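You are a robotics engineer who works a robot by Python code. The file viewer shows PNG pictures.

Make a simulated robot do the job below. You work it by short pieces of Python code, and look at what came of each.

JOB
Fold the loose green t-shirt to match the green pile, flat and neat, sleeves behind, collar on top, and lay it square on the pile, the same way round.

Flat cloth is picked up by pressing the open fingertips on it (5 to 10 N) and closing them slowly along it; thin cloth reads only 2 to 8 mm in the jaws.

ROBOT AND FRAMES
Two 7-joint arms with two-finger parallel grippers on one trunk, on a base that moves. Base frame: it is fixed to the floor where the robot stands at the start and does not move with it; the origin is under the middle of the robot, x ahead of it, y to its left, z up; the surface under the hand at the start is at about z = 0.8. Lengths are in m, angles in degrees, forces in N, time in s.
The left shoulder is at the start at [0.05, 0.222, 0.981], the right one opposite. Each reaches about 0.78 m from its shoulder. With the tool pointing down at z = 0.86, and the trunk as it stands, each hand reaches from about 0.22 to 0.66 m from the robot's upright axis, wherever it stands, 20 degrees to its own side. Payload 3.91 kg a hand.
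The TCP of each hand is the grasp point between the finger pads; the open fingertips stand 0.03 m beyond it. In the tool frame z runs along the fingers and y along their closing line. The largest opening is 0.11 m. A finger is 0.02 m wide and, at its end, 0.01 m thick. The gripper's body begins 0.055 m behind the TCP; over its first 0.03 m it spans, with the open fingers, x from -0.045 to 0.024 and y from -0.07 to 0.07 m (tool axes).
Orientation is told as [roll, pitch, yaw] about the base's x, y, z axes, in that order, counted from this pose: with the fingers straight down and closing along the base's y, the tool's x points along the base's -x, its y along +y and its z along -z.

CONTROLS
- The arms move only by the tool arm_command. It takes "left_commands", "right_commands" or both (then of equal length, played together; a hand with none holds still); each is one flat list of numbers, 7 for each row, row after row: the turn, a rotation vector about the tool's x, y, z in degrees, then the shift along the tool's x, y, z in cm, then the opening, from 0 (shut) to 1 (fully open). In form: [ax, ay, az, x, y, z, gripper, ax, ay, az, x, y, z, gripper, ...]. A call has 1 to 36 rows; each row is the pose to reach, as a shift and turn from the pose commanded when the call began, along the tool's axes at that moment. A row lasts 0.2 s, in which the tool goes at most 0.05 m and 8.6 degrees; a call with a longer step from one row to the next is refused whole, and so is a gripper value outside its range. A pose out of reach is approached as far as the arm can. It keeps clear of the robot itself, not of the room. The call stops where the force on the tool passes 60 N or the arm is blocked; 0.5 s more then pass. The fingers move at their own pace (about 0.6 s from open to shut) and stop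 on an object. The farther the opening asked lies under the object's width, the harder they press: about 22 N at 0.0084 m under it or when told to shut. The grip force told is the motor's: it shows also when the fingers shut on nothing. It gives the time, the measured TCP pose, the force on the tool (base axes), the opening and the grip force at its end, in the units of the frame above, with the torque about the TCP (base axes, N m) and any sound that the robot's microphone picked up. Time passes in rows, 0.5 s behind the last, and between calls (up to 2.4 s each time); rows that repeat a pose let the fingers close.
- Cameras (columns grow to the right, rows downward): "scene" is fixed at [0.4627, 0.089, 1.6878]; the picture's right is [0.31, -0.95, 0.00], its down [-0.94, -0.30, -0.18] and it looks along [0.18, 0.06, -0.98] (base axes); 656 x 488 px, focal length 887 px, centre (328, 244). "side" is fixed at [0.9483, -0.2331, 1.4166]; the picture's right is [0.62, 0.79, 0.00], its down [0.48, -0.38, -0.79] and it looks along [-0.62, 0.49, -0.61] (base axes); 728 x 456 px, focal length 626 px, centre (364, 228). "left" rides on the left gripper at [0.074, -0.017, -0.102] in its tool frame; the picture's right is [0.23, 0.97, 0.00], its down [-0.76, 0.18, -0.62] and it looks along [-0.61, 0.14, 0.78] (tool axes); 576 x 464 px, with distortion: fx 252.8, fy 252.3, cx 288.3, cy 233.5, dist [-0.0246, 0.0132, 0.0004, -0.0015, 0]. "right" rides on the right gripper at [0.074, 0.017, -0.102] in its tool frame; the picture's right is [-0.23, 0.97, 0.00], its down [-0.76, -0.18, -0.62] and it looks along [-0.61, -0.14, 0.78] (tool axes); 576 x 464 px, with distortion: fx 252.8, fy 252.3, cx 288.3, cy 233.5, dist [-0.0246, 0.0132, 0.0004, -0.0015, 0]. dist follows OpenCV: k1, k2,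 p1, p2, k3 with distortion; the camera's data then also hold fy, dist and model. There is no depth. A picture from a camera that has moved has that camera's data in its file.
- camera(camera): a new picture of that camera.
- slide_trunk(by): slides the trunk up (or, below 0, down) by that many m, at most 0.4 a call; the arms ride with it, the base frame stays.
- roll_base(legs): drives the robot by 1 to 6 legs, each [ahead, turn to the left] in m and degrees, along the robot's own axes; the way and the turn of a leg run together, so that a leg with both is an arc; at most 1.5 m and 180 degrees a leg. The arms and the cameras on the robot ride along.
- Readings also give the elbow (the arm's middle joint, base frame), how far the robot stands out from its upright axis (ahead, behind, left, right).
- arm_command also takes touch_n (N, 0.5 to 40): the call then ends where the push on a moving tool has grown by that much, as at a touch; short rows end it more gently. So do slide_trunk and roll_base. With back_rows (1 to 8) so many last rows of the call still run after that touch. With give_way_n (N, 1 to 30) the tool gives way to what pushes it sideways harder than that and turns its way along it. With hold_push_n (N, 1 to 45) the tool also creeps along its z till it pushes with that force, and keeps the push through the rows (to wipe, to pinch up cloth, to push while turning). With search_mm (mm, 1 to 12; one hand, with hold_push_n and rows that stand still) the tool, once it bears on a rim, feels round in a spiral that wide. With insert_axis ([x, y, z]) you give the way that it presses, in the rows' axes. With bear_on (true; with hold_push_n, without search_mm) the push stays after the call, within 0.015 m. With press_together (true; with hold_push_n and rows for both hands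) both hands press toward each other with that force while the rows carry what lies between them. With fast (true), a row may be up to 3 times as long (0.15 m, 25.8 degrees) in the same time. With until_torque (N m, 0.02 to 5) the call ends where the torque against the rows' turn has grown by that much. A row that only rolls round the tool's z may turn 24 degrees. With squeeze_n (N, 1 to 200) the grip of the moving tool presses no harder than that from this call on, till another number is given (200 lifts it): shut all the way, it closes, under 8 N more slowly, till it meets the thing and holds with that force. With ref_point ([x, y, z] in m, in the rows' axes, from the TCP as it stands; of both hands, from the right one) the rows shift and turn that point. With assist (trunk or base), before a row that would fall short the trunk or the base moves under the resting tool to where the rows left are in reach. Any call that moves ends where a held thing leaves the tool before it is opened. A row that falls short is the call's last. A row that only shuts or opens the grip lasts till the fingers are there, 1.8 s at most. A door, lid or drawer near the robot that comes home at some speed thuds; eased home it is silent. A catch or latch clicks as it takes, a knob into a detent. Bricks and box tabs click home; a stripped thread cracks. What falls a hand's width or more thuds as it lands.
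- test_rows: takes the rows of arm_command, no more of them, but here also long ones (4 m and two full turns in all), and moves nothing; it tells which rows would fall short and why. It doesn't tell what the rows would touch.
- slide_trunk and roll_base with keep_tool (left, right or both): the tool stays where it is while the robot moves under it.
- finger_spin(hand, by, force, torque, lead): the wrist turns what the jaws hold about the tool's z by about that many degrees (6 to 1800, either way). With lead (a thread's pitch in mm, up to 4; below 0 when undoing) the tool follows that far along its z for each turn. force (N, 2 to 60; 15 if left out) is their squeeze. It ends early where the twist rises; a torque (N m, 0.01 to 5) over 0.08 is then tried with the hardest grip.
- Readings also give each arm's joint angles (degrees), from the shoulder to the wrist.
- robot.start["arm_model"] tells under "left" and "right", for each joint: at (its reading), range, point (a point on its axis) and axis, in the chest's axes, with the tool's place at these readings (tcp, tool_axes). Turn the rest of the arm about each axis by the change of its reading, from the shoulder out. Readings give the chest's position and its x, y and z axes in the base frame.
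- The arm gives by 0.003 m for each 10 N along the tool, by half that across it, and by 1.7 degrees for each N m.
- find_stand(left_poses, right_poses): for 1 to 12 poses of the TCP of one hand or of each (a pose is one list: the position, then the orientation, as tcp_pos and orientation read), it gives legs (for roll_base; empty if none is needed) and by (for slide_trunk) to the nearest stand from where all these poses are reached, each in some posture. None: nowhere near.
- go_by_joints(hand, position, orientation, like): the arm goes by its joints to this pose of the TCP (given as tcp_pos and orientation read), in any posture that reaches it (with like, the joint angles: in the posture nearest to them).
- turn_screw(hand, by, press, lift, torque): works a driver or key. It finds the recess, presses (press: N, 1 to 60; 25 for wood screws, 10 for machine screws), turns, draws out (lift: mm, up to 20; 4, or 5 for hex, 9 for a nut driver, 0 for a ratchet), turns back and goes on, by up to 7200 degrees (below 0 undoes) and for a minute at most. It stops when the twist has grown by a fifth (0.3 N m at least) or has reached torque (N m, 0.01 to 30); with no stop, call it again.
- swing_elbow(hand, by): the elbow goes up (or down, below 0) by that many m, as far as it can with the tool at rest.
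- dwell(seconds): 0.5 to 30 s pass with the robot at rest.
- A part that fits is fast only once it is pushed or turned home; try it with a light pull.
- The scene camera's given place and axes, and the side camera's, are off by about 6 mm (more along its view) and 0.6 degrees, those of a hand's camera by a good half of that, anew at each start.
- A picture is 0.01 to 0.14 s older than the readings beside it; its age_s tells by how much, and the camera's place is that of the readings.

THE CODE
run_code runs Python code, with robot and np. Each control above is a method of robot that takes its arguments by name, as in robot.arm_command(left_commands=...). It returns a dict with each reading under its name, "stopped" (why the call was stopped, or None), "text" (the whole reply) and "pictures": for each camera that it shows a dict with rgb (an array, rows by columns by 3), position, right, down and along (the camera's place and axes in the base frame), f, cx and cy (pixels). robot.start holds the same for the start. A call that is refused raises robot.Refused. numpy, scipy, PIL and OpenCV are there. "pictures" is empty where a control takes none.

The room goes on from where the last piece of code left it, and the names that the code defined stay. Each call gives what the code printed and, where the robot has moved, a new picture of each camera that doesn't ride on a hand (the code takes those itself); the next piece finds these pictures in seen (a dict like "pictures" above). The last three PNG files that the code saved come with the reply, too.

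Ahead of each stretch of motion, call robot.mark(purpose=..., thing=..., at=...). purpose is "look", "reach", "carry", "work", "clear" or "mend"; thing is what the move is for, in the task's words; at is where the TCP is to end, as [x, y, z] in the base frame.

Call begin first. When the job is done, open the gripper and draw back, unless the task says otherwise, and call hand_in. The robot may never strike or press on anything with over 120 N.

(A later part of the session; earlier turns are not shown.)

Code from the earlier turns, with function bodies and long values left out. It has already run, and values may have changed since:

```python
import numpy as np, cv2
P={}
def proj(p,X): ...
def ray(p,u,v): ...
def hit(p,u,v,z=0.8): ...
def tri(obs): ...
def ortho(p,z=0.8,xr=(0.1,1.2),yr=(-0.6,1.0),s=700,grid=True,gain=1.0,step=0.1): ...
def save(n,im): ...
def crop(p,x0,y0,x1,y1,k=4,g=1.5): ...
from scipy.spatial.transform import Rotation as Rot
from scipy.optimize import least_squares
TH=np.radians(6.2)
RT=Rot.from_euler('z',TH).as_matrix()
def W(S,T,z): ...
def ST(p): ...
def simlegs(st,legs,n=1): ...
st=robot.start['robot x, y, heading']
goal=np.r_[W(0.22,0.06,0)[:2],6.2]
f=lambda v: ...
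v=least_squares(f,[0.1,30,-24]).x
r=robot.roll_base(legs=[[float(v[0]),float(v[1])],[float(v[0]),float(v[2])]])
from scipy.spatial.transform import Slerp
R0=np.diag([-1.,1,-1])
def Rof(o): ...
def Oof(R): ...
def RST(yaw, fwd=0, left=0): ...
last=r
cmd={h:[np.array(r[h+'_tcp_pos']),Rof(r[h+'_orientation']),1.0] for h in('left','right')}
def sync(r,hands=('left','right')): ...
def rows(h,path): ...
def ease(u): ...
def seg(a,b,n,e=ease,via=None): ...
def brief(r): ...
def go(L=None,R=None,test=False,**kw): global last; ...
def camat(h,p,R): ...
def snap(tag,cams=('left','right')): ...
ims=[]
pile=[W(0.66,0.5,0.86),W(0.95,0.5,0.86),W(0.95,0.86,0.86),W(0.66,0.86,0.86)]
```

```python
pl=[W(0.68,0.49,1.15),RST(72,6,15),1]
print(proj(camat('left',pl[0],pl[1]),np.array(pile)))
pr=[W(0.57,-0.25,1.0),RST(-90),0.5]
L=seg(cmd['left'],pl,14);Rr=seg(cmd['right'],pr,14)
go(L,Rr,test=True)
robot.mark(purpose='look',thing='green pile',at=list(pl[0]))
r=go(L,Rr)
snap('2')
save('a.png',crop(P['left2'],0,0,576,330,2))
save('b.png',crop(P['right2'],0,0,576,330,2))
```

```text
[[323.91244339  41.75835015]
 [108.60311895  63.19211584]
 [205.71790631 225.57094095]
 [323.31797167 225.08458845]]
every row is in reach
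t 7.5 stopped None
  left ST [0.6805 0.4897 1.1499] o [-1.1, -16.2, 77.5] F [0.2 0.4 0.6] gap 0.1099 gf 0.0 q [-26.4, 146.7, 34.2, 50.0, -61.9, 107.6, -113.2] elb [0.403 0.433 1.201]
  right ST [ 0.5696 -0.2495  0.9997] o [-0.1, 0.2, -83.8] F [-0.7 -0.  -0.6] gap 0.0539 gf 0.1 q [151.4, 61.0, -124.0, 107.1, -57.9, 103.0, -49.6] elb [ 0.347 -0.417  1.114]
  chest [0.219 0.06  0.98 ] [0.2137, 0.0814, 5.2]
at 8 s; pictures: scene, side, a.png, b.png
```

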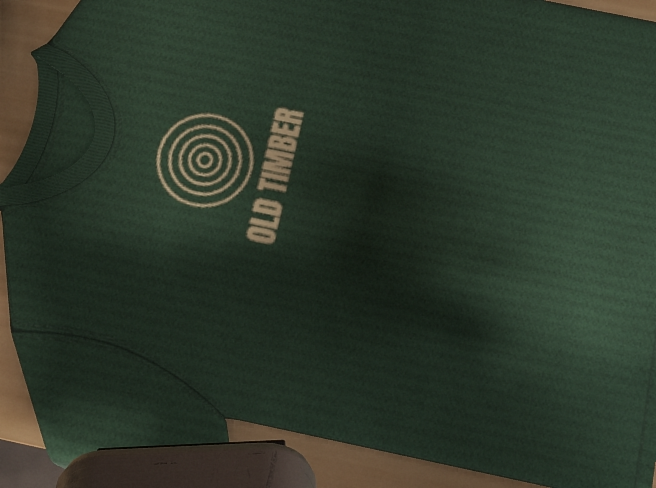

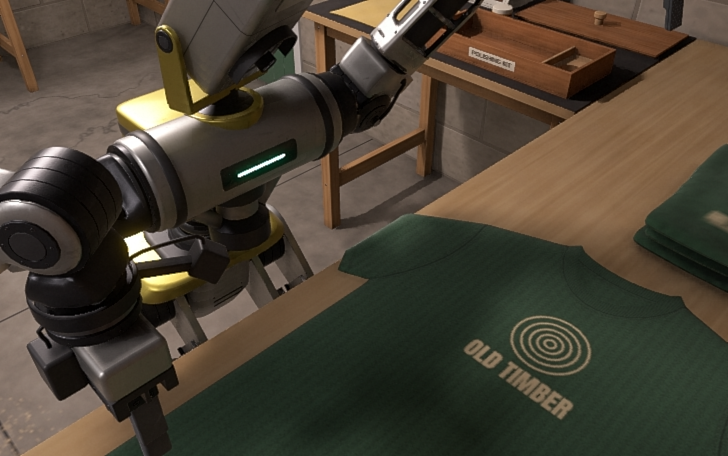

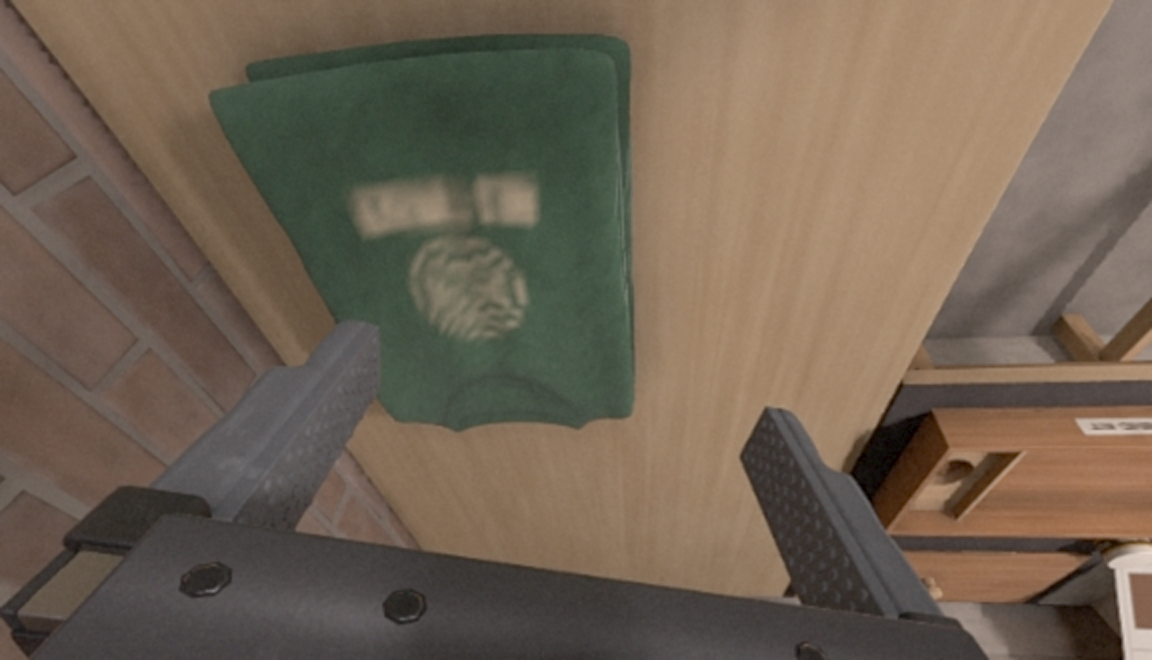

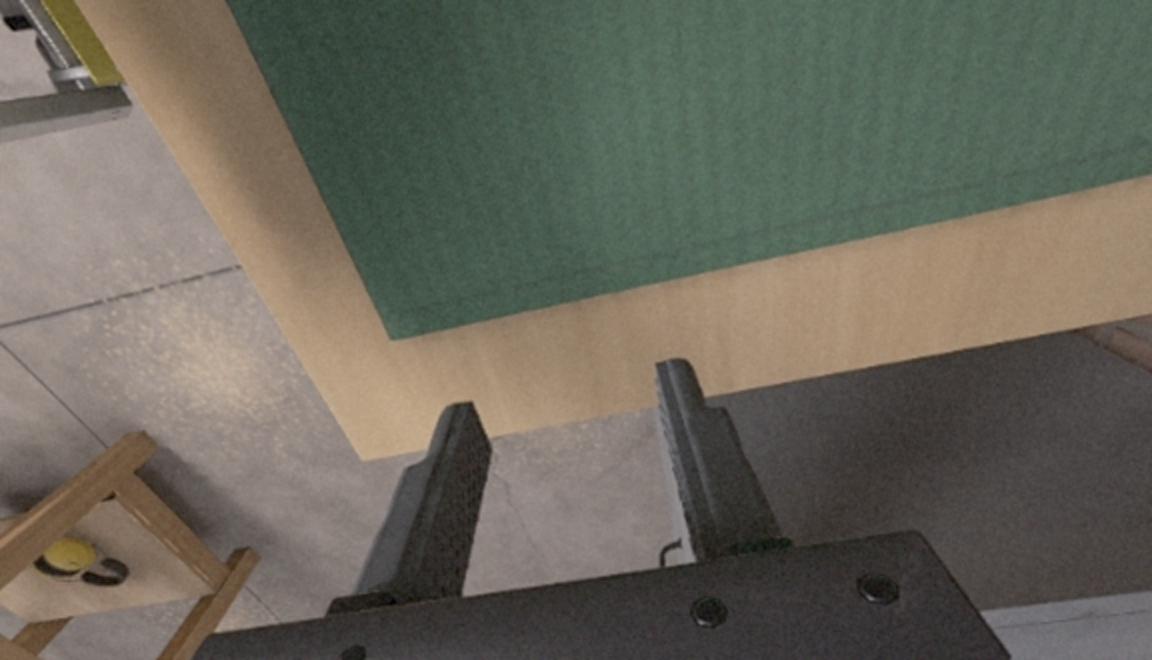

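```python
def orth(p,z=0.8,Sr=(0.3,1.1),Tr=(-0.4,0.6),s=1000,g=1.5,step=0.05,grid=True):
    Wd=int((Tr[1]-Tr[0])*s);H=int((Sr[1]-Sr[0])*s)
    uu,vv=np.meshgrid(np.arange(Wd),np.arange(H))
    X=np.stack([Sr[1]-vv/s,Tr[1]-uu/s,np.full(uu.shape,z)],-1)@RT.T
    m=np.nan_to_num(proj(p,X),nan=-10).astype(np.float32)
    im=cv2.remap(p['rgb'],m[...,0],m[...,1],cv2.INTER_CUBIC)
    im=np.clip(255*(im/255.)**(1/g),0,255).astype(np.uint8).copy()
    if grid:
        ov=im.copy()
        for x in np.arange(np.ceil(Sr[0]/step)*step,Sr[1],step):
            v=int(round((Sr[1]-x)*s));cv2.line(ov,(0,v),(Wd,v),(255,255,255),1)
            for q in(im,ov):cv2.putText(q,f'{x:.2f}',(2,v-2),0,0.4,(255,255,0),1)
        for y in np.arange(np.ceil(Tr[0]/step)*step,Tr[1],step):
            u=int(round((Tr[1]-y)*s));cv2.line(ov,(u,0),(u,H),(255,255,255),1)
            for q in(im,ov):cv2.putText(q,f'{y:.2f}',(u+2,12),0,0.35,(255,255,0),1)
        im=cv2.addWeighted(im,0.8,ov,0.2,0)
    return im
for obs in [[(P['left2'],291,214),(P['left1'],525,252)],[(P['left2'],291,214),(P['left'],520,305)],[(P['left2'],269.5,86.5),(P['side'],704,217)],[(P['left2'],306,27),(P['side'],646,219)],[(P['left2'],314,21),(P['side'],634,238)]]:
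    X,e=tri(obs);print(np.round(ST(X),4),e)
save('a.png',orth(P['left2'],0.845,(0.58,1.05),(0.42,0.95),1800))
save('b.png',orth(P['scene'],0.802,(0.3,1.05),(-0.35,0.52),1200))
for n,p,u,v in [('hem corner',P['right2'],196,170),('hem',P['right2'],575,87.5),('side',P['right2'],114,0),('tabcorner',P['right2'],181,230.5),('tabedge',P['right2'],44,0),('neck',P['left1'],345,172),('neckfar',P['left1'],320,241),('shoulder',P['left1'],339,74),('tabedgeL',P['left2'],556,0),('tabedgeL2',P['left2'],425,235)]:
    print(n,np.round(ST(hit(p,u,v,0.801)),4))
```

```text
[0.7569 0.9666 0.7364] [array([0.6, 1.3]), array([-2.4, -0.4])]
[0.7444 0.8832 0.8053] [array([0.3, 0.8]), array([-1.1, -0.4])]
[0.7378 0.5459 0.8577] [array([-0.7,  0.6]), array([-0.9,  0.1])]
[0.6813 0.4825 0.8569] [array([ 0.8, -0.5]), array([0.8, 0.1])]
[0.6726 0.4883 0.8123] [array([ 1.1, -0.7]), array([1.1, 0.2])]
hem corner [ 0.4401 -0.2815  0.801 ]
hem [ 0.869  -0.2857  0.801 ]
side [ 0.4413 -0.1171  0.801 ]
tabcorner [ 0.3743 -0.3664  0.801 ]
tabedge [ 0.3817 -0.1045  0.801 ]
neck [0.6232 0.4253 0.801 ]
neckfar [0.7799 0.4282 0.801 ]
shoulder [0.4897 0.3679 0.801 ]
tabedgeL [0.3889 0.5001 0.801 ]
tabedgeL2 [0.388  0.9775 0.801 ]
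at 8 s; pictures: a.png, b.png
```

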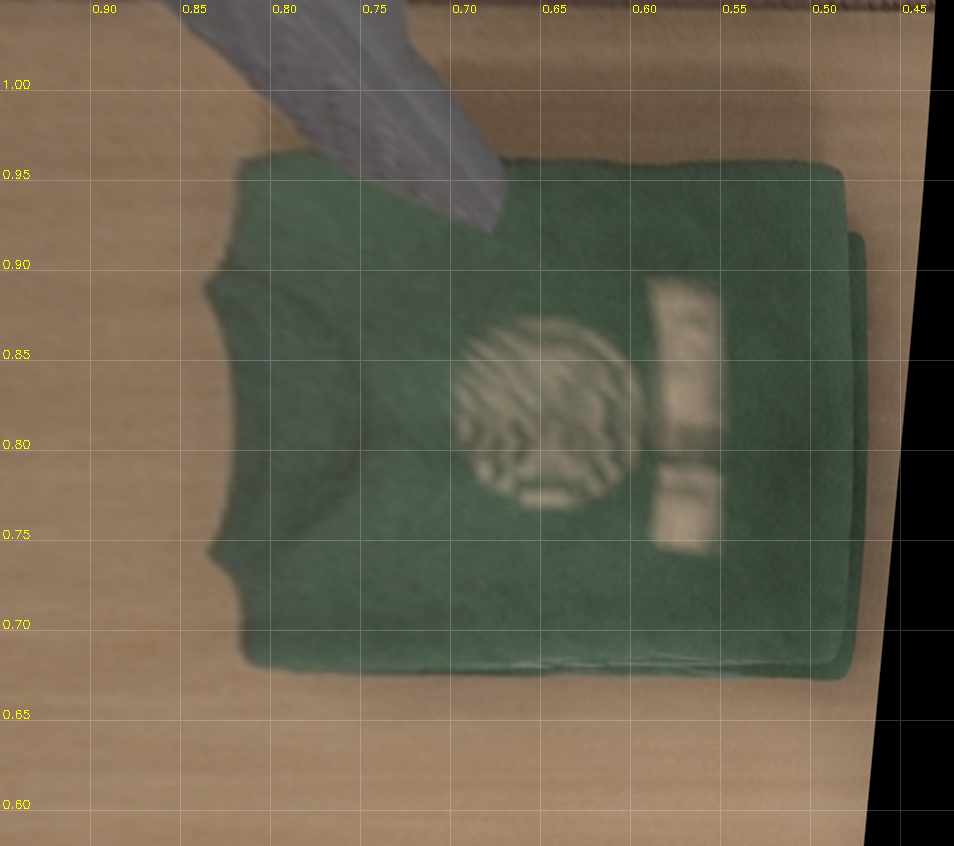

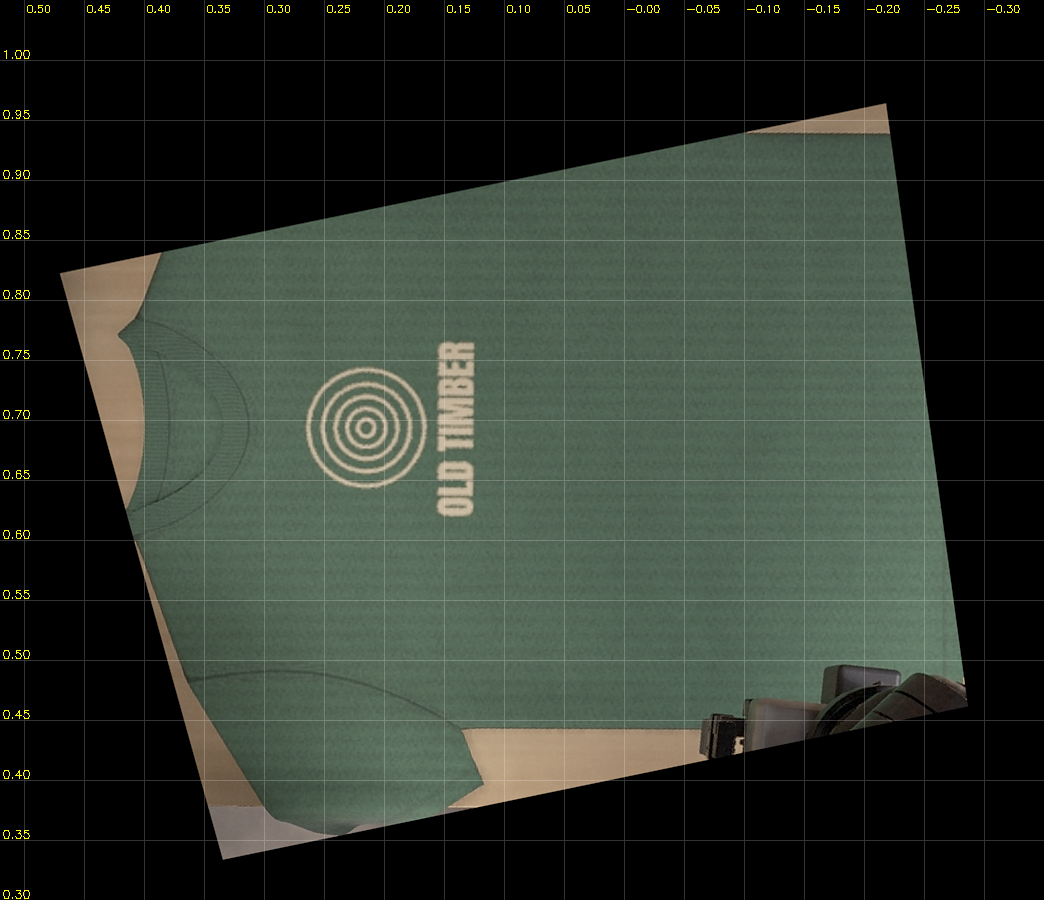

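```python
TL,TR=0.365,-0.262
def pair(S,z,fwd,g,sp=0.0,dS=0.0):
    return [W(S+dS,TL+sp,z),RST(90,fwd),g],[W(S,TR-sp,z),RST(-90,fwd),g]
wp=[pair(0.555,0.83,0,0.46),pair(0.66,0.97,12,0),pair(0.76,1.09,25,0),pair(0.62,0.96,25,0),pair(0.48,0.835,30,0),pair(0.48,0.92,10,0),pair(0.76,0.9,0,0),pair(0.76,0.83,0,0),pair(0.68,1.02,0,0),pair(0.51,1.085,0,0),pair(0.64,0.96,-10,0),pair(0.76,0.835,-20,0)]
go([w[0] for w in wp],[w[1] for w in wp],test=True)
a,b=pair(0.554,0.842,0,0.46,dS=0.002)
L=seg(cmd['left'],a,13,via=W(0.56,0.37,1.0));Rr=seg(cmd['right'],b,13)
go(L,Rr,test=True)
```

```text
left hand would fall short: row 5, 6, 12 (row 5: joint 4 at its end (1 is at the shoulder); short by 0.088 m and 2.0 degrees; another posture of the arm reaches the last pose; with assist the robot looks for a place from which the rows are in reach)
right hand would fall short: row 5, 6 (row 5: joint 4 at its end (1 is at the shoulder); short by 0.076 m and 2.0 degrees; another posture of the arm reaches the last pose; with assist the robot looks for a place from which the rows are in reach)
every row is in reach
at 8 s; pictures: scene, side
```

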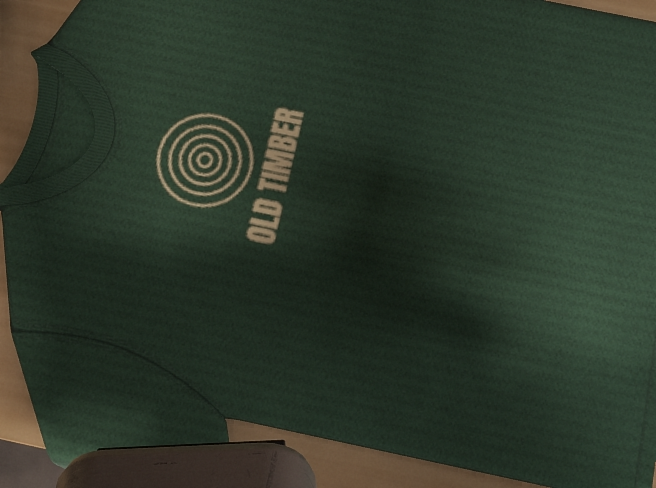

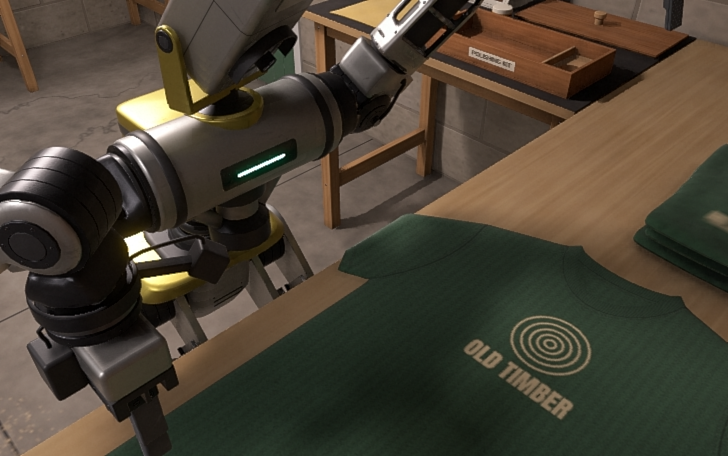

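```python
for dz in (0.12,0.16,0.2):
    wp=[pair(0.555,0.83-dz,0,0.46),pair(0.66,0.97-dz,12,0),pair(0.77,1.09-dz,15,0),pair(0.62,0.96-dz,20,0),pair(0.49,0.835-dz,25,0),pair(0.49,0.92-dz,10,0),pair(0.76,0.9-dz,0,0),pair(0.77,0.83-dz,0,0),pair(0.68,1.02-dz,0,0),pair(0.51,1.085-dz,0,0),pair(0.64,0.96-dz,-10,0),pair(0.76,0.835-dz,-20,0)]
    print(dz);go([w[0] for w in wp],[w[1] for w in wp],test=True)
```

```text
0.12
left hand would fall short: row 5, 6, 8, 12 (row 5: joint 4 at its end (1 is at the shoulder); short by 0.075 m and 2.0 degrees; another posture of the arm reaches the last pose; with assist the robot looks for a place from which the rows are in reach)
right hand would fall short: row 5, 6 (row 5: joint 4 at its end (1 is at the shoulder); short by 0.054 m and 1.0 degrees; another posture of the arm reaches the last pose; with assist the robot looks for a place from which the rows are in reach)
0.16
left hand would fall short: row 5, 6, 8, 9, 12 (row 5: joint 4 at its end (1 is at the shoulder); short by 0.046 m and 1.0 degrees; another posture of the arm reaches the last pose; with assist the robot looks for a place from which the rows are in reach)
right hand would fall short: row 6 (row 6: joint 4 at its end (1 is at the shoulder); short by 0.083 m and 15.0 degrees; another posture of the arm reaches the last pose; with assist the robot looks for a place from which the rows are in reach)
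0.2
left hand would fall short: row 6 (row 6: joint 4 at its end (1 is at the shoulder); short by 0.042 m and 7.0 degrees; another posture of the arm reaches the last pose; with assist the robot looks for a place from which the rows are in reach)
right hand would fall short: row 12 (row 12: the arm is stretched; short by 0.005 m and 0.0 degrees; the last pose is in reach with the trunk moved by -0.05 m; with assist the robot looks for a place from which the rows are in reach)
at 8 s; pictures: scene, side
```

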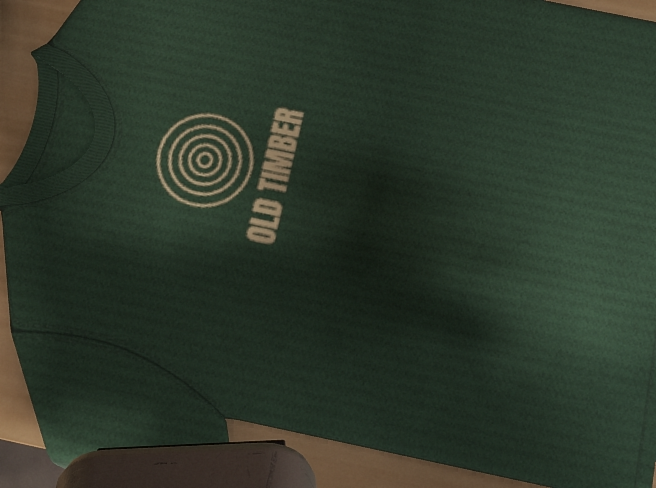

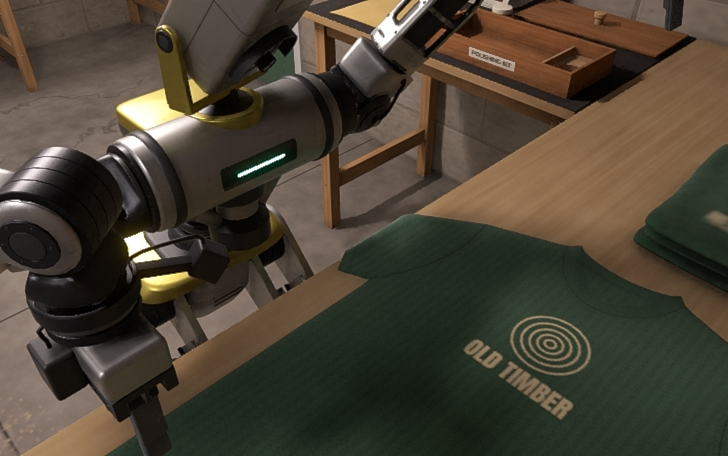

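```python
for dz in (0.0,0.12,0.16):
    wp=[pair(0.555,0.83-dz,0,0.46),pair(0.66,0.97-dz,12,0),pair(0.79,1.09-dz,20,0),pair(0.65,0.96-dz,18,0),pair(0.53,0.835-dz,12,0),pair(0.52,0.87-dz,5,0),pair(0.76,0.9-dz,0,0),pair(0.79,0.83-dz,0,0),pair(0.70,1.02-dz,0,0),pair(0.53,1.085-dz,0,0),pair(0.65,0.96-dz,-5,0),pair(0.77,0.835-dz,-12,0)]
    print(dz);go([w[0] for w in wp],[w[1] for w in wp],test=True)
```

```text
0.0
left hand would fall short: row 12 (row 12: joint 1, 2 at its end (1 is at the shoulder); short by 0.017 m and 1.0 degrees; another posture of the arm reaches the last pose; with assist the robot looks for a place from which the rows are in reach)
0.12
left hand would fall short: row 8, 9, 12 (row 8: joint 1, 2 at its end (1 is at the shoulder); short by 0.051 m and 0.0 degrees; another posture of the arm reaches the last pose; with assist the robot looks for a place from which the rows are in reach)
0.16
left hand would fall short: row 8, 9, 12 (row 8: joint 1, 2 at its end (1 is at the shoulder); short by 0.075 m and 0.0 degrees; another posture of the arm reaches the last pose; with assist the robot looks for a place from which the rows are in reach)
at 8 s; pictures: scene, side
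```

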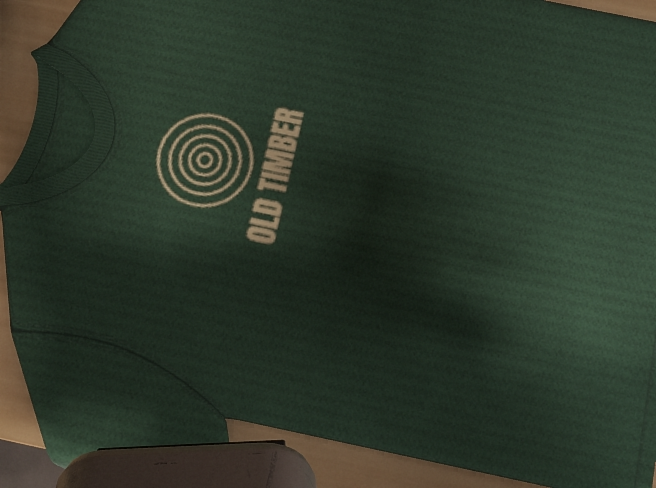

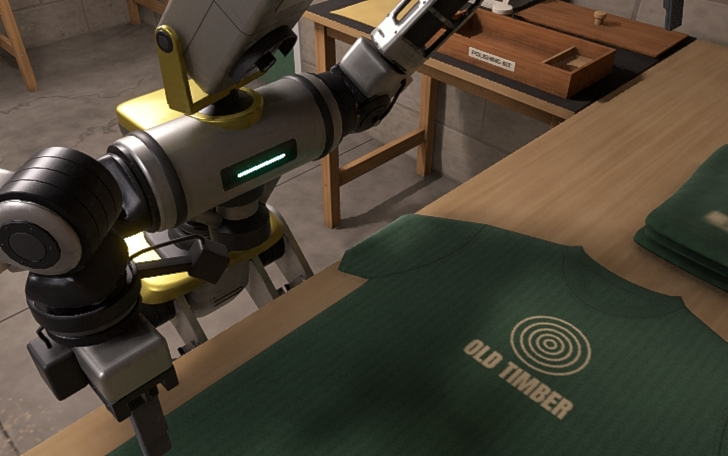

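```python
AM=robot.start['arm_model']
def fk(h,q):
    m=AM[h]; Rc=np.eye(3); tc=np.zeros(3); pts=[]
    for i in range(7):
        ax=np.array(m['axis'][i]);ax=ax/np.linalg.norm(ax); p=np.array(m['point'][i])
        pts.append(Rc@p+tc)
        Ri=cv2.Rodrigues(ax*np.radians(q[i]-m['at'][i]))[0]
        tc=Rc@(p-Ri@p)+tc; Rc=Rc@Ri
    return Rc@np.array(m['tcp'])+tc,Rc@np.array(m['tool_axes']).T,np.array(pts)
def chest(r): return np.array(r['chest position']),np.array(r['chest axes']).T
def ik(h,p,R,q0,ch,wmid=0.0):
    pc=ch[1].T@(np.asarray(p)-ch[0]); Rc=ch[1].T@R; rg=np.array(AM[h]['range'])
    q0=np.clip(q0,rg[:,0]+2.1,rg[:,1]-2.1)
    def f(q):
        a,b,_=fk(h,q)
        return np.r_[(a-pc)*100,cv2.Rodrigues(b.T@Rc)[0].ravel()*20,(q-q0)*2e-4]
    s=least_squares(f,q0,bounds=(rg[:,0]+2,rg[:,1]-2),max_nfev=60)
    return s.x,np.linalg.norm(s.fun[:6])
ch=chest(last)
for h in('left','right'):
    a,b,pts=fk(h,last[h+'_joint angles']);print(ch[1]@a+ch[0],last[h+'_tcp_pos'],Oof(ch[1]@b))
rng=np.random.default_rng(0)
rg=np.array(AM['left']['range'])
for w in [pair(0.556,0.9,0,0)[0],pair(0.77,0.835,-12,0)[0]]:
    sols=[]
    for i in range(40):
        q,e=ik('left',w[0],w[1],rng.uniform(rg[:,0],rg[:,1]),ch)
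        if e<0.05: sols.append((q,ST(ch[1]@fk('left',q)[2][3]+ch[0])))
    for q,e in sorted(sols,key=lambda s:s[0][0]): print(np.round(q),np.round(e,2))
    print()
```

```text
[0.62353356 0.56044923 1.149908  ] [0.6236, 0.5603, 1.1499] [ -1.11786759 -16.15575996  77.46545757]
[ 0.59335497 -0.18671045  1.00010079] [0.5932, -0.1865, 0.9997] [ 1.98880144e-02  2.05955965e-01 -8.39128369e+01]
[ -64.  104.   85.  123.  106. -103.  139.] [0.36 0.56 1.02]
[-29. 109.  44. 123. -69.  93. -44.] [0.34 0.56 1.07]
[-23. 111.  37. 123. 113. -90. 134.] [0.34 0.55 1.08]
[-19. 113.  32. 123. 114. -87. 133.] [0.33 0.55 1.09]
[-18. 114.  30. 123. -65.  86. -47.] [0.33 0.55 1.1 ]
[-17. 115.  29. 123. 115. -86. 133.] [0.33 0.55 1.1 ]
[-12. 119.  22. 123. -62.  81. -50.] [0.33 0.54 1.12]
[-10. 122.  19. 123. 120. -79. 129.] [0.32 0.53 1.14]
[ -9. 124.  17. 123. -59.  77. -52.] [0.32 0.52 1.14]
[ -5. 139.   4. 123. -47.  64. -62.] [0.31 0.48 1.2 ]
[ -4. 145.   1. 123. 139. -60. 112.] [0.31 0.45 1.22]
[ 80.  73. -54. 123. -78. 113. -38.] [0.38 0.56 0.97]
[ 80.  73. -55. 123. -78. 113. -38.] [0.38 0.56 0.97]
[ 82.  74. -57. 123. -78. 112. -38.] [0.38 0.56 0.98]
[ 82.  74. -57. 123. -78. 112. -38.] [0.38 0.56 0.98]
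[  89.   75.  -66.  123.  103. -110.  141.] [0.37 0.56 0.99]
[ 109.   76.  -88.  123.  106. -105.  140.] [0.36 0.56 1.01]
[ 143.   73. -125.  123.  110.  -96.  137.] [0.35 0.56 1.05]
[ 155.   70. -140.  123.  -68.   91.  -45.] [0.34 0.55 1.08]
[ 159.  -21.  145.  123.   35.   56. -140.] [0.39 0.18 1.24]
[ 159.  -21.  145.  123.   35.   56. -140.] [0.39 0.18 1.24]
[ 159.  -21.  145.  123.   35.   56. -140.] [0.39 0.18 1.24]

[  85.  -14.   67.   51.  -80. -113.   54.] [0.56 0.22 0.96]
[  85.  -14.   69.   51.  -81. -112.   54.] [0.56 0.22 0.96]
[  85.  -14.   69.   51.  -81. -112.   54.] [0.56 0.22 0.96]
[  86.   34.  -70.   51.   80. -113.  108.] [0.53 0.43 0.97]
[  86.  -14.   70.   51.   98.  112. -126.] [0.56 0.22 0.97]
[  86.  -14.   71.   51.  -82. -112.   54.] [0.56 0.22 0.97]
[  86.   34.  -71.   51. -100.  113.  -72.] [0.53 0.43 0.97]
[ 87.  34. -72.  51. -99. 112. -72.] [0.53 0.43 0.97]
[ 89.  34. -77.  51. -95. 110. -72.] [0.53 0.43 0.98]
[ 90.  35. -80.  51. -92. 109. -72.] [0.53 0.43 0.98]
[  93.  -15.   87.   51.  -97. -105.   54.] [0.56 0.22 1.  ]
[  93.  -15.   87.   51.  -97. -104.   54.] [0.56 0.22 1.  ]
[  94.  -15.   90.   51.   81.  103. -126.] [0.56 0.22 1.  ]
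[ 94.  35. -90.  51. -85. 106. -72.] [0.53 0.43 1.  ]
[  96.  -15.   94.   51. -103. -101.   54.] [0.56 0.22 1.01]
[  98.   35.  -98.   51.  101. -103.  107.] [0.53 0.43 1.01]
[  99.   35. -101.   51.  -77.  102.  -73.] [0.53 0.43 1.02]
[ 102.   34. -109.   51.  -71.   99.  -74.] [0.53 0.43 1.03]
[ 103.   34. -110.   51.  -71.   99.  -74.] [0.53 0.43 1.03]
[ 105.   33. -115.   51.  113.  -97.  106.] [0.53 0.42 1.04]
[ 105.   33. -116.   51.  114.  -96.  105.] [0.53 0.42 1.04]
[ 108.   31. -124.   51.  -60.   94.  -76.] [0.53 0.42 1.05]
[ 110.   30. -128.   51.  124.  -92.  103.] [0.53 0.41 1.06]
[ 110.   30. -130.   51.  -55.   92.  -77.] [0.53 0.41 1.06]
at 8 s; pictures: none, as the robot has not moved
```

```python
w=pair(0.556,0.90,0,0)[0]
q0=np.array(last['left_joint angles'])
for like in ([140,73,-122,123,-70,97,-43],[115,76,-95,123,-74,104,-40]):
    q1,e=ik('left',w[0],w[1],np.array(like,float),ch);print(np.round(q1),e)
    for u in np.linspace(0,1,11):
        a,b,pts=fk('left',q0+(q1-q0)*u)
        print(np.round(ST(ch[1]@a+ch[0]),3),np.round(Oof(ch[1]@b)),np.round(ST(ch[1]@pts[3]+ch[0]),2))
```

```text
[ 140.   74. -122.  123.  -71.   97.  -43.] 1.21708236146915e-07
[0.68 0.49 1.15] [ -1. -16.  77.] [0.4  0.43 1.2 ]
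[0.602 0.573 1.162] [ -6. -16.  95.] [0.33 0.47 1.2 ]
[0.53  0.633 1.131] [ -9. -10. 109.] [0.27 0.5  1.18]
[0.484 0.663 1.069] [ -8.  -2. 118.] [0.23 0.53 1.14]
[0.471 0.661 0.997] [ -4.   6. 122.] [0.21 0.55 1.09]
[0.488 0.628 0.934] [ -0.  13. 122.] [0.21 0.57 1.04]
[0.52  0.572 0.894] [  3.  18. 119.] [0.23 0.58 1.  ]
[0.55  0.506 0.879] [  4.  19. 112.] [0.27 0.58 0.99]
[0.567 0.442 0.881] [  3.  16. 105.] [0.3  0.58 0.99]
[0.568 0.392 0.89 ] [ 2.  9. 99.] [0.33 0.57 1.01]
[0.556 0.365 0.9  ] [ 0. -0. 96.] [0.35 0.56 1.05]
[115.  76. -94. 123. -74. 103. -41.] 4.3808378820284896e-08
[0.68 0.49 1.15] [ -1. -16.  77.] [0.4  0.43 1.2 ]
[0.612 0.561 1.157] [ -5. -16.  93.] [0.34 0.47 1.2 ]
[0.55  0.614 1.131] [ -7. -12. 106.] [0.29 0.5  1.18]
[0.506 0.643 1.081] [ -6.  -5. 115.] [0.25 0.52 1.15]
[0.486 0.646 1.02 ] [ -3.   1. 119.] [0.22 0.55 1.11]
[0.491 0.624 0.963] [  0.   7. 121.] [0.22 0.56 1.06]
[0.511 0.581 0.919] [  3.  11. 119.] [0.23 0.57 1.02]
[0.535 0.524 0.895] [  5.  13. 114.] [0.26 0.58 1.  ]
[0.554 0.463 0.889] [  4.  12. 108.] [0.29 0.58 0.99]
[0.561 0.407 0.892] [  3.   7. 102.] [0.33 0.57 0.99]
[0.556 0.365 0.9  ] [ 0. -0. 96.] [0.36 0.56 1.02]
at 8 s; pictures: none, as the robot has not moved
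```

```python
w=pair(0.556,0.91,0,0)[0]
robot.mark(purpose='reach',thing='near fold line of the t-shirt, shoulder and hem',at=list(W(0.556,TL,0.83)))
r=robot.go_by_joints(hand='left',position=[float(x) for x in w[0]],orientation=[float(x) for x in Oof(w[1])],like=[120,76,-100,123,-74,103,-41]);last=r
brief(r); sync(r,['left'])
a,b=pair(0.554,0.842,0,0.46,dS=0.002)
r=go(seg(cmd['left'],a,6),seg(cmd['right'],b,6))
snap('3')
save('a.png',np.hstack([crop(P['left3'],0,0,576,330,1),crop(P['right3'],0,0,576,330,1)]))
```

```text
t 12.6 stopped None
  left ST [0.556  0.3649 0.9103] o [0.0, 0.0, 96.4] F [-0.2  1.7  1.3] gap 0.1099 gf 0.1 q [114.7, 75.6, -92.0, 122.0, -72.8, 105.1, -40.3] elb [0.362 0.563 1.019]
  right ST [ 0.5698 -0.2501  0.9998] o [-0.1, 0.2, -83.8] F [-0.4  1.2 -1.1] gap 0.0539 gf 0.2 q [151.4, 61.0, -124.2, 107.1, -57.9, 102.9, -49.8] elb [ 0.346 -0.417  1.115]
  chest [0.218 0.059 0.981] [0.2137, 0.0814, 5.2]
t 14.2 stopped None
  left ST [0.5563 0.3645 0.841 ] o [0.1, 0.1, 96.0] F [-0.4  0.7  1.2] gap 0.0511 gf 0.0 q [106.2, 78.5, -96.5, 126.2, -81.8, 95.6, -41.4] elb [0.353 0.567 1.   ]
  right ST [ 0.5534 -0.2623  0.8416] o [-0.1, 0.2, -83.8] F [-1.2  1.  -0.1] gap 0.0508 gf 0.0 q [131.1, 76.1, -124.5, 124.1, -79.0, 89.6, -45.8] elb [ 0.333 -0.45   1.029]
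  chest [0.219 0.06  0.98 ] [0.2137, 0.0814, 5.2]
at 14 s; pictures: scene, side, a.png
```

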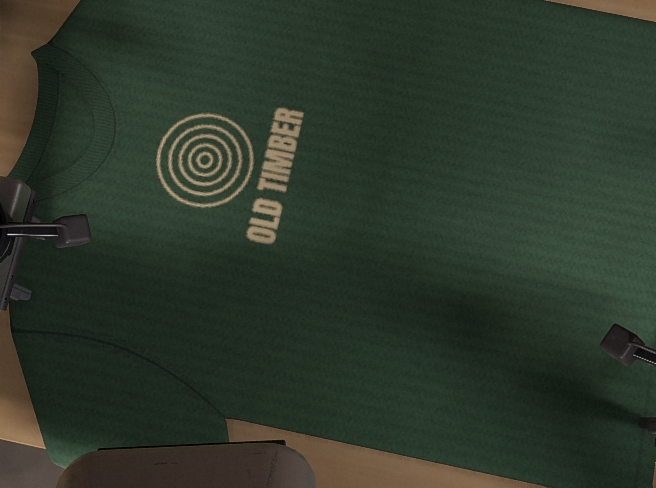

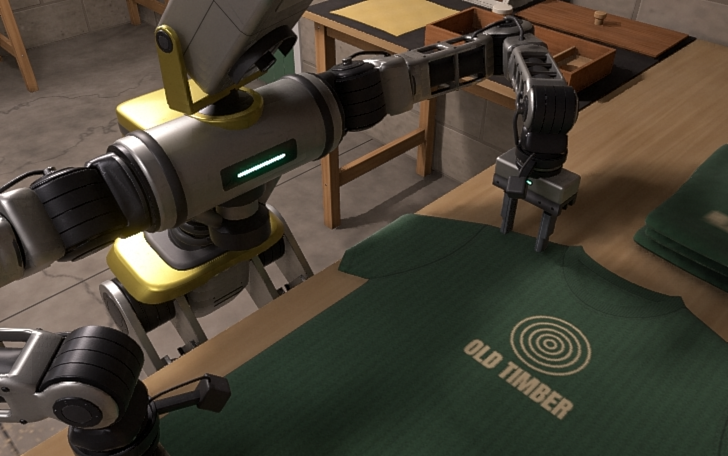

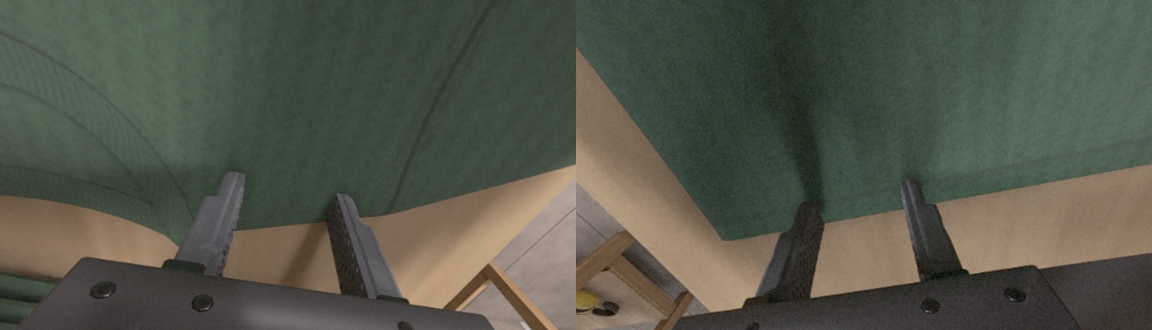

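```python
print(ST(hit(P['right3'],147,240,0.802)),ST(hit(P['right3'],300,214,0.802)),ST(hit(P['left3'],285,228,0.802)),ST(hit(P['left3'],386,215,0.802)))
def hold(h,gs): return [[cmd[h][0],cmd[h][1],g] for g in gs]
gs=[0.46]*7+list(np.linspace(0.46,0,11)[1:])+[0,0]
robot.mark(purpose='reach',thing='near fold line of the t-shirt, shoulder and hem',at=list(W(0.556,TL,0.83)))
r=go(hold('left',gs),hold('right',gs),hold_push_n=7)
snap('4')
save('a.png',np.vstack([crop(P['left4'],0,60,576,330,2),crop(P['right4'],0,60,576,330,2)]))
```

```text
[ 0.44068677 -0.28164515  0.802     ] [ 0.55553882 -0.28432795  0.802     ] [0.55159585 0.39317658 0.802     ] [0.48811044 0.36734179 0.802     ]
t 23.3 stopped None
  left ST [0.556  0.3647 0.832 ] o [-0.2, 0.0, 95.9] F [0.4 0.8 5.9] gap 0.0059 gf 3.7 q [104.4, 78.8, -96.6, 126.7, -83.4, 94.2, -41.4] elb [0.352 0.567 0.997]
  right ST [ 0.554  -0.2613  0.8324] o [0.3, -0.1, -83.8] F [-1.9  0.7  7.9] gap 0.0046 gf 21.7 q [129.2, 76.1, -124.3, 124.6, -80.7, 88.3, -45.3] elb [ 0.335 -0.45   1.027]
  chest [0.218 0.06  0.98 ] [0.2137, 0.0814, 5.2]
at 23 s; pictures: scene, side, a.png
```

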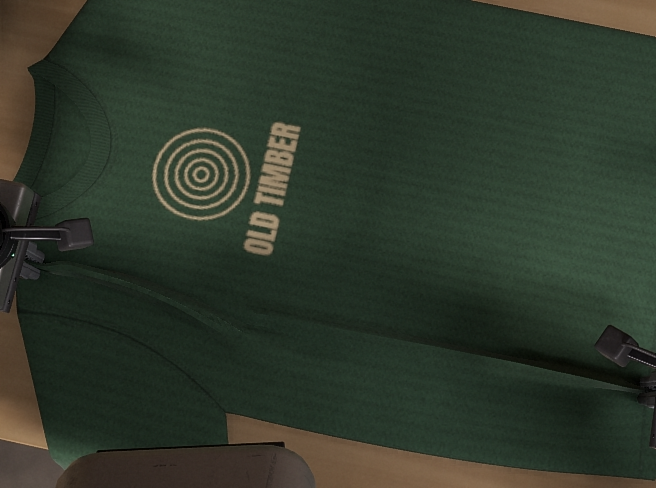

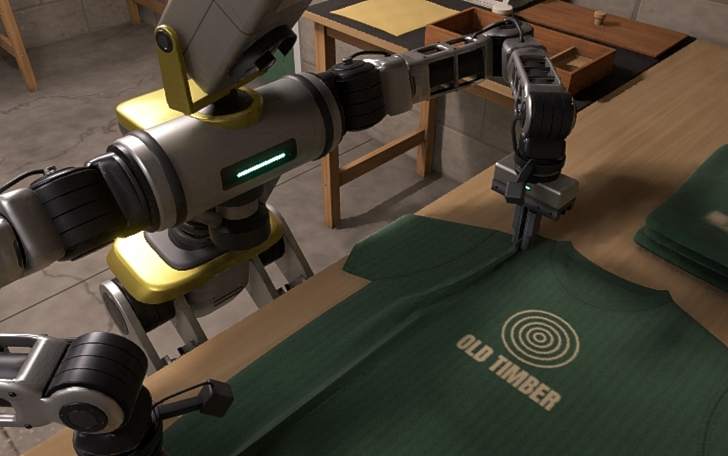

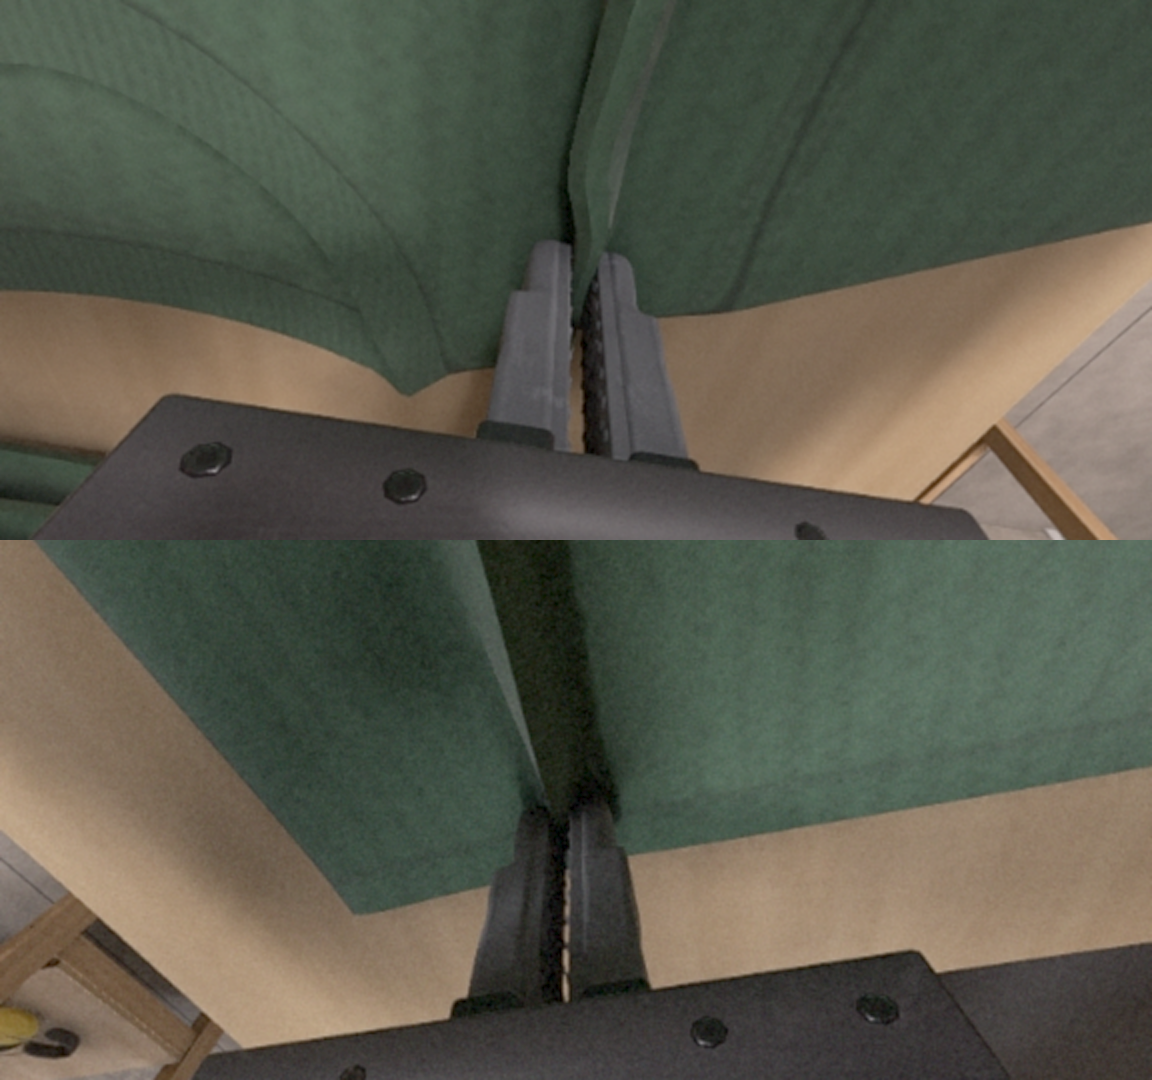

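```python
q=robot.camera(camera='left');print({k:v for k,v in q.items() if 'gap' in k or 'grasp' in k}, q['text'][:300])
for h in('left','right'): cmd[h][0][2]=0.830
a,b=pair(0.79,1.09,20,0,sp=0.003)
L=hold('left',[0])+seg(cmd['left'],a,15,via=W(0.60,TL+0.003,0.97));Rr=hold('right',[0])+seg(cmd['right'],b,15,via=W(0.60,TR-0.003,0.97))
go(L,Rr,test=True)
robot.mark(purpose='work',thing='fold the near side and sleeve of the t-shirt behind',at=list(a[0]))
r=go(L,Rr)
snap('5')
save('a.png',np.hstack([crop(P['left5'],0,0,576,330,1),crop(P['right5'],0,0,576,330,1)]))
```

```text
{} taken
every row is in reach
t 27.1 stopped None
  left ST [0.7901 0.3671 1.0898] o [-20.2, 0.1, 95.7] F [-0.3 -0.5 -0.1] gap 0.0053 gf 3.0 q [121.0, 35.8, -86.6, 52.6, -89.0, 103.1, -72.4] elb [0.491 0.436 1.112]
  right ST [ 0.7892 -0.2648  1.0885] o [19.8, 0.1, -83.6] F [ 1.3  0.7 -1.3] gap 0.0042 gf 21.9 q [129.5, 32.3, -109.2, 48.0, -71.7, 94.9, -77.4] elb [ 0.468 -0.31   1.142]
  chest [0.219 0.06  0.981] [0.2137, 0.0814, 5.2]
at 27 s; pictures: scene, side, a.png
```

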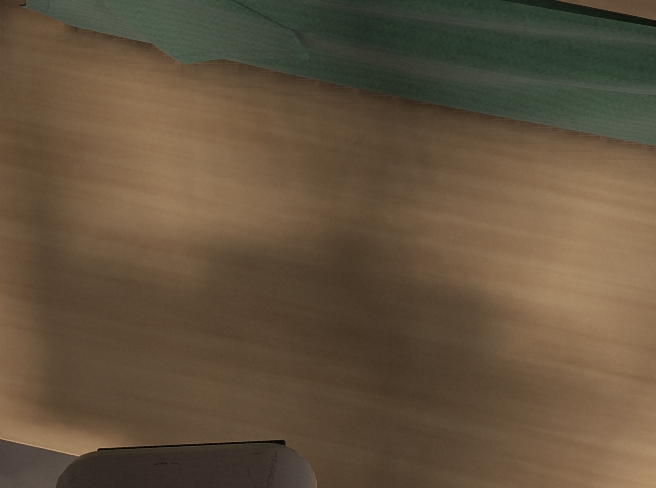

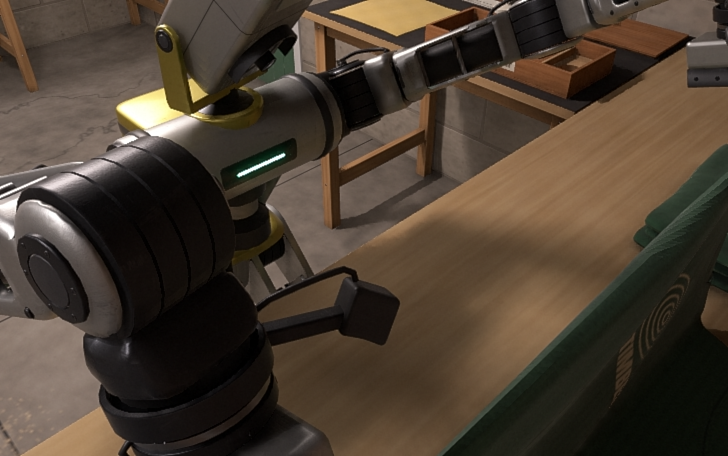

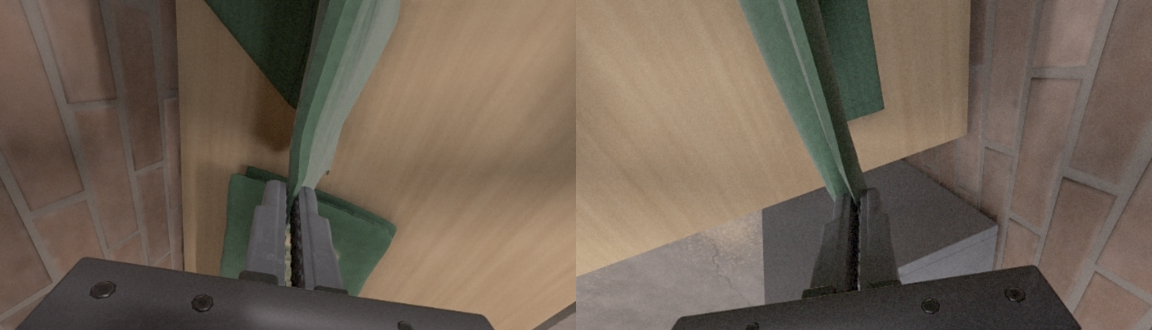

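```python
snap('5',['scene','side'])
for z in(0.8,0.82,0.85,0.9,0.95):
    print(z,[np.round(ST(hit(P['scene5'],u,v,z)),3) for u,v in[(180,64),(310,58),(650,143),(330,80)]])
print(ST(hit(P['right5'],308,109,0.802)),ST(hit(P['left5'],296,109,0.802)))
save('a.png',crop(P['scene5'],0,0,656,160,2,2.0))
save('b.png',np.hstack([crop(P['left5'],180,0,420,240,2.5),crop(P['right5'],130,0,370,240,2.5)]))
```

```text
0.8 [array([0.791, 0.265, 0.8  ]), array([0.825, 0.131, 0.8  ]), array([ 0.805, -0.235,  0.8  ]), array([0.806, 0.106, 0.8  ])]
0.82 [array([0.784, 0.26 , 0.82 ]), array([0.817, 0.129, 0.82 ]), array([ 0.798, -0.228,  0.82 ]), array([0.798, 0.104, 0.82 ])]
0.85 [array([0.773, 0.252, 0.85 ]), array([0.805, 0.126, 0.85 ]), array([ 0.786, -0.219,  0.85 ]), array([0.787, 0.102, 0.85 ])]
0.9 [array([0.755, 0.239, 0.9  ]), array([0.785, 0.121, 0.9  ]), array([ 0.767, -0.204,  0.9  ]), array([0.768, 0.098, 0.9  ])]
0.95 [array([0.737, 0.226, 0.95 ]), array([0.765, 0.116, 0.95 ]), array([ 0.748, -0.188,  0.95 ]), array([0.749, 0.094, 0.95 ])]
[ 0.91946487 -0.28423025  0.802     ] [0.88082354 0.3727177  0.802     ]
at 29 s; pictures: a.png, b.png
```

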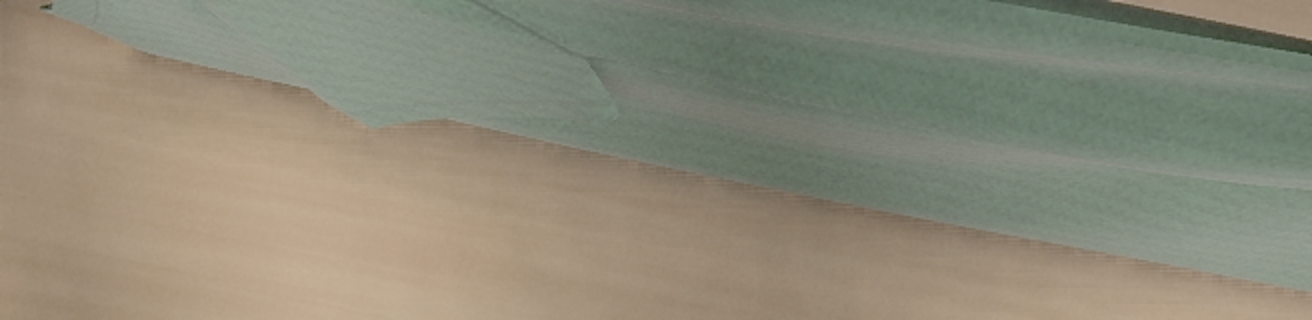

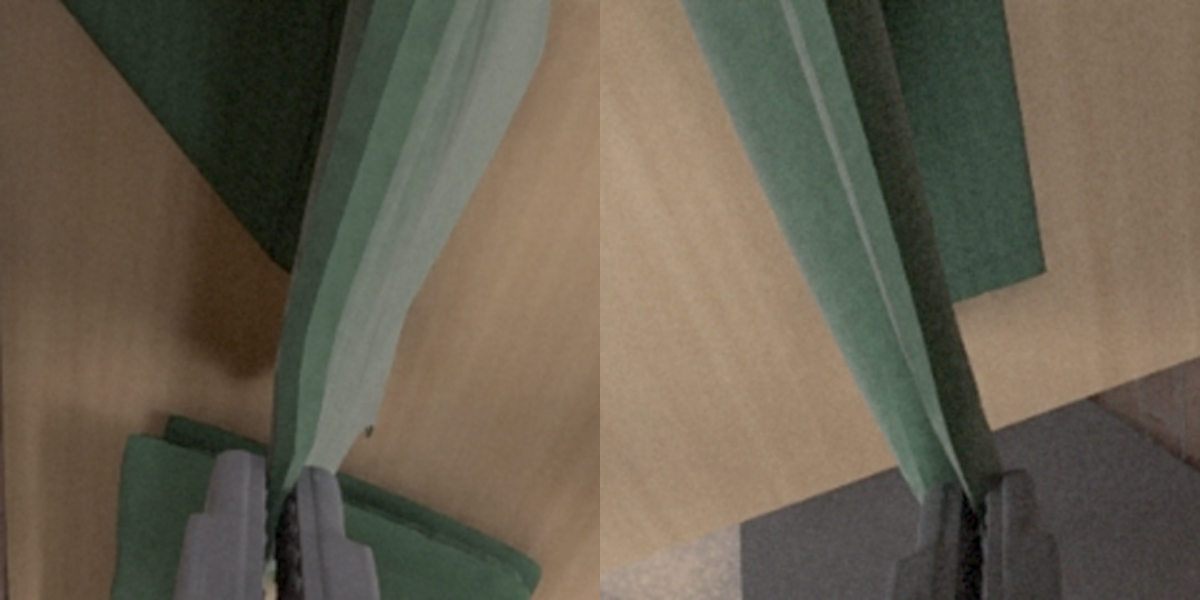

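```python
def poly(keys,n,e=ease):
    # keys: list of poses; resampled by arc length with eased ends
    Pp=np.array([k[0] for k in keys]); d=np.r_[0,np.cumsum(np.linalg.norm(np.diff(Pp,axis=0),axis=1)+1e-6)]; d/=d[-1]
    sl=Slerp(d,Rot.from_matrix([k[1] for k in keys])); out=[]
    for i in range(1,n+1):
        u=min(1,e(i/n))
        out.append([np.array([np.interp(u,d,Pp[:,j]) for j in range(3)]),sl(u).as_matrix(),float(np.interp(u,d,[k[2] for k in keys]))])
    return out
ks=[pair(0.73,1.056,19,0,sp=0.003),pair(0.63,0.96,14,0,sp=0.003),pair(0.53,0.858,8,0,sp=0.003),pair(0.508,0.838,6,0,sp=0.003)]
L=poly([cmd['left']]+[k[0] for k in ks],20);Rr=poly([cmd['right']]+[k[1] for k in ks],20)
go(L,Rr,test=True)
robot.mark(purpose='work',thing='fold the near side and sleeve of the t-shirt behind',at=list(L[-1][0]))
r=go(L,Rr)
snap('6')
save('a.png',np.hstack([crop(P['left6'],0,0,576,330,1),crop(P['right6'],0,0,576,330,1)]))
snap('6',['scene','side'])
save('b.png',orth(P['scene6'],0.805,(0.3,1.05),(-0.35,0.52),1200))
```

```text
every row is in reach
t 33.5 stopped None
  left ST [0.5082 0.3678 0.8376] o [-6.1, 0.1, 95.8] F [ 0.7 -0.9  2.3] gap 0.0059 gf 3.2 q [103.4, 90.4, -91.4, 140.2, -85.5, 93.8, -39.5] elb [0.295 0.579 0.985]
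  right ST [ 0.5078 -0.2644  0.8379] o [6.3, -0.1, -84.0] F [0.4 3.7 3.2] gap 0.0046 gf 22.0 q [131.2, 89.9, -119.7, 137.9, -86.1, 93.4, -42.6] elb [ 0.28  -0.461  0.986]
  chest [0.219 0.06  0.981] [0.2137, 0.0814, 5.2]
at 34 s; pictures: scene, side, a.png, b.png
```

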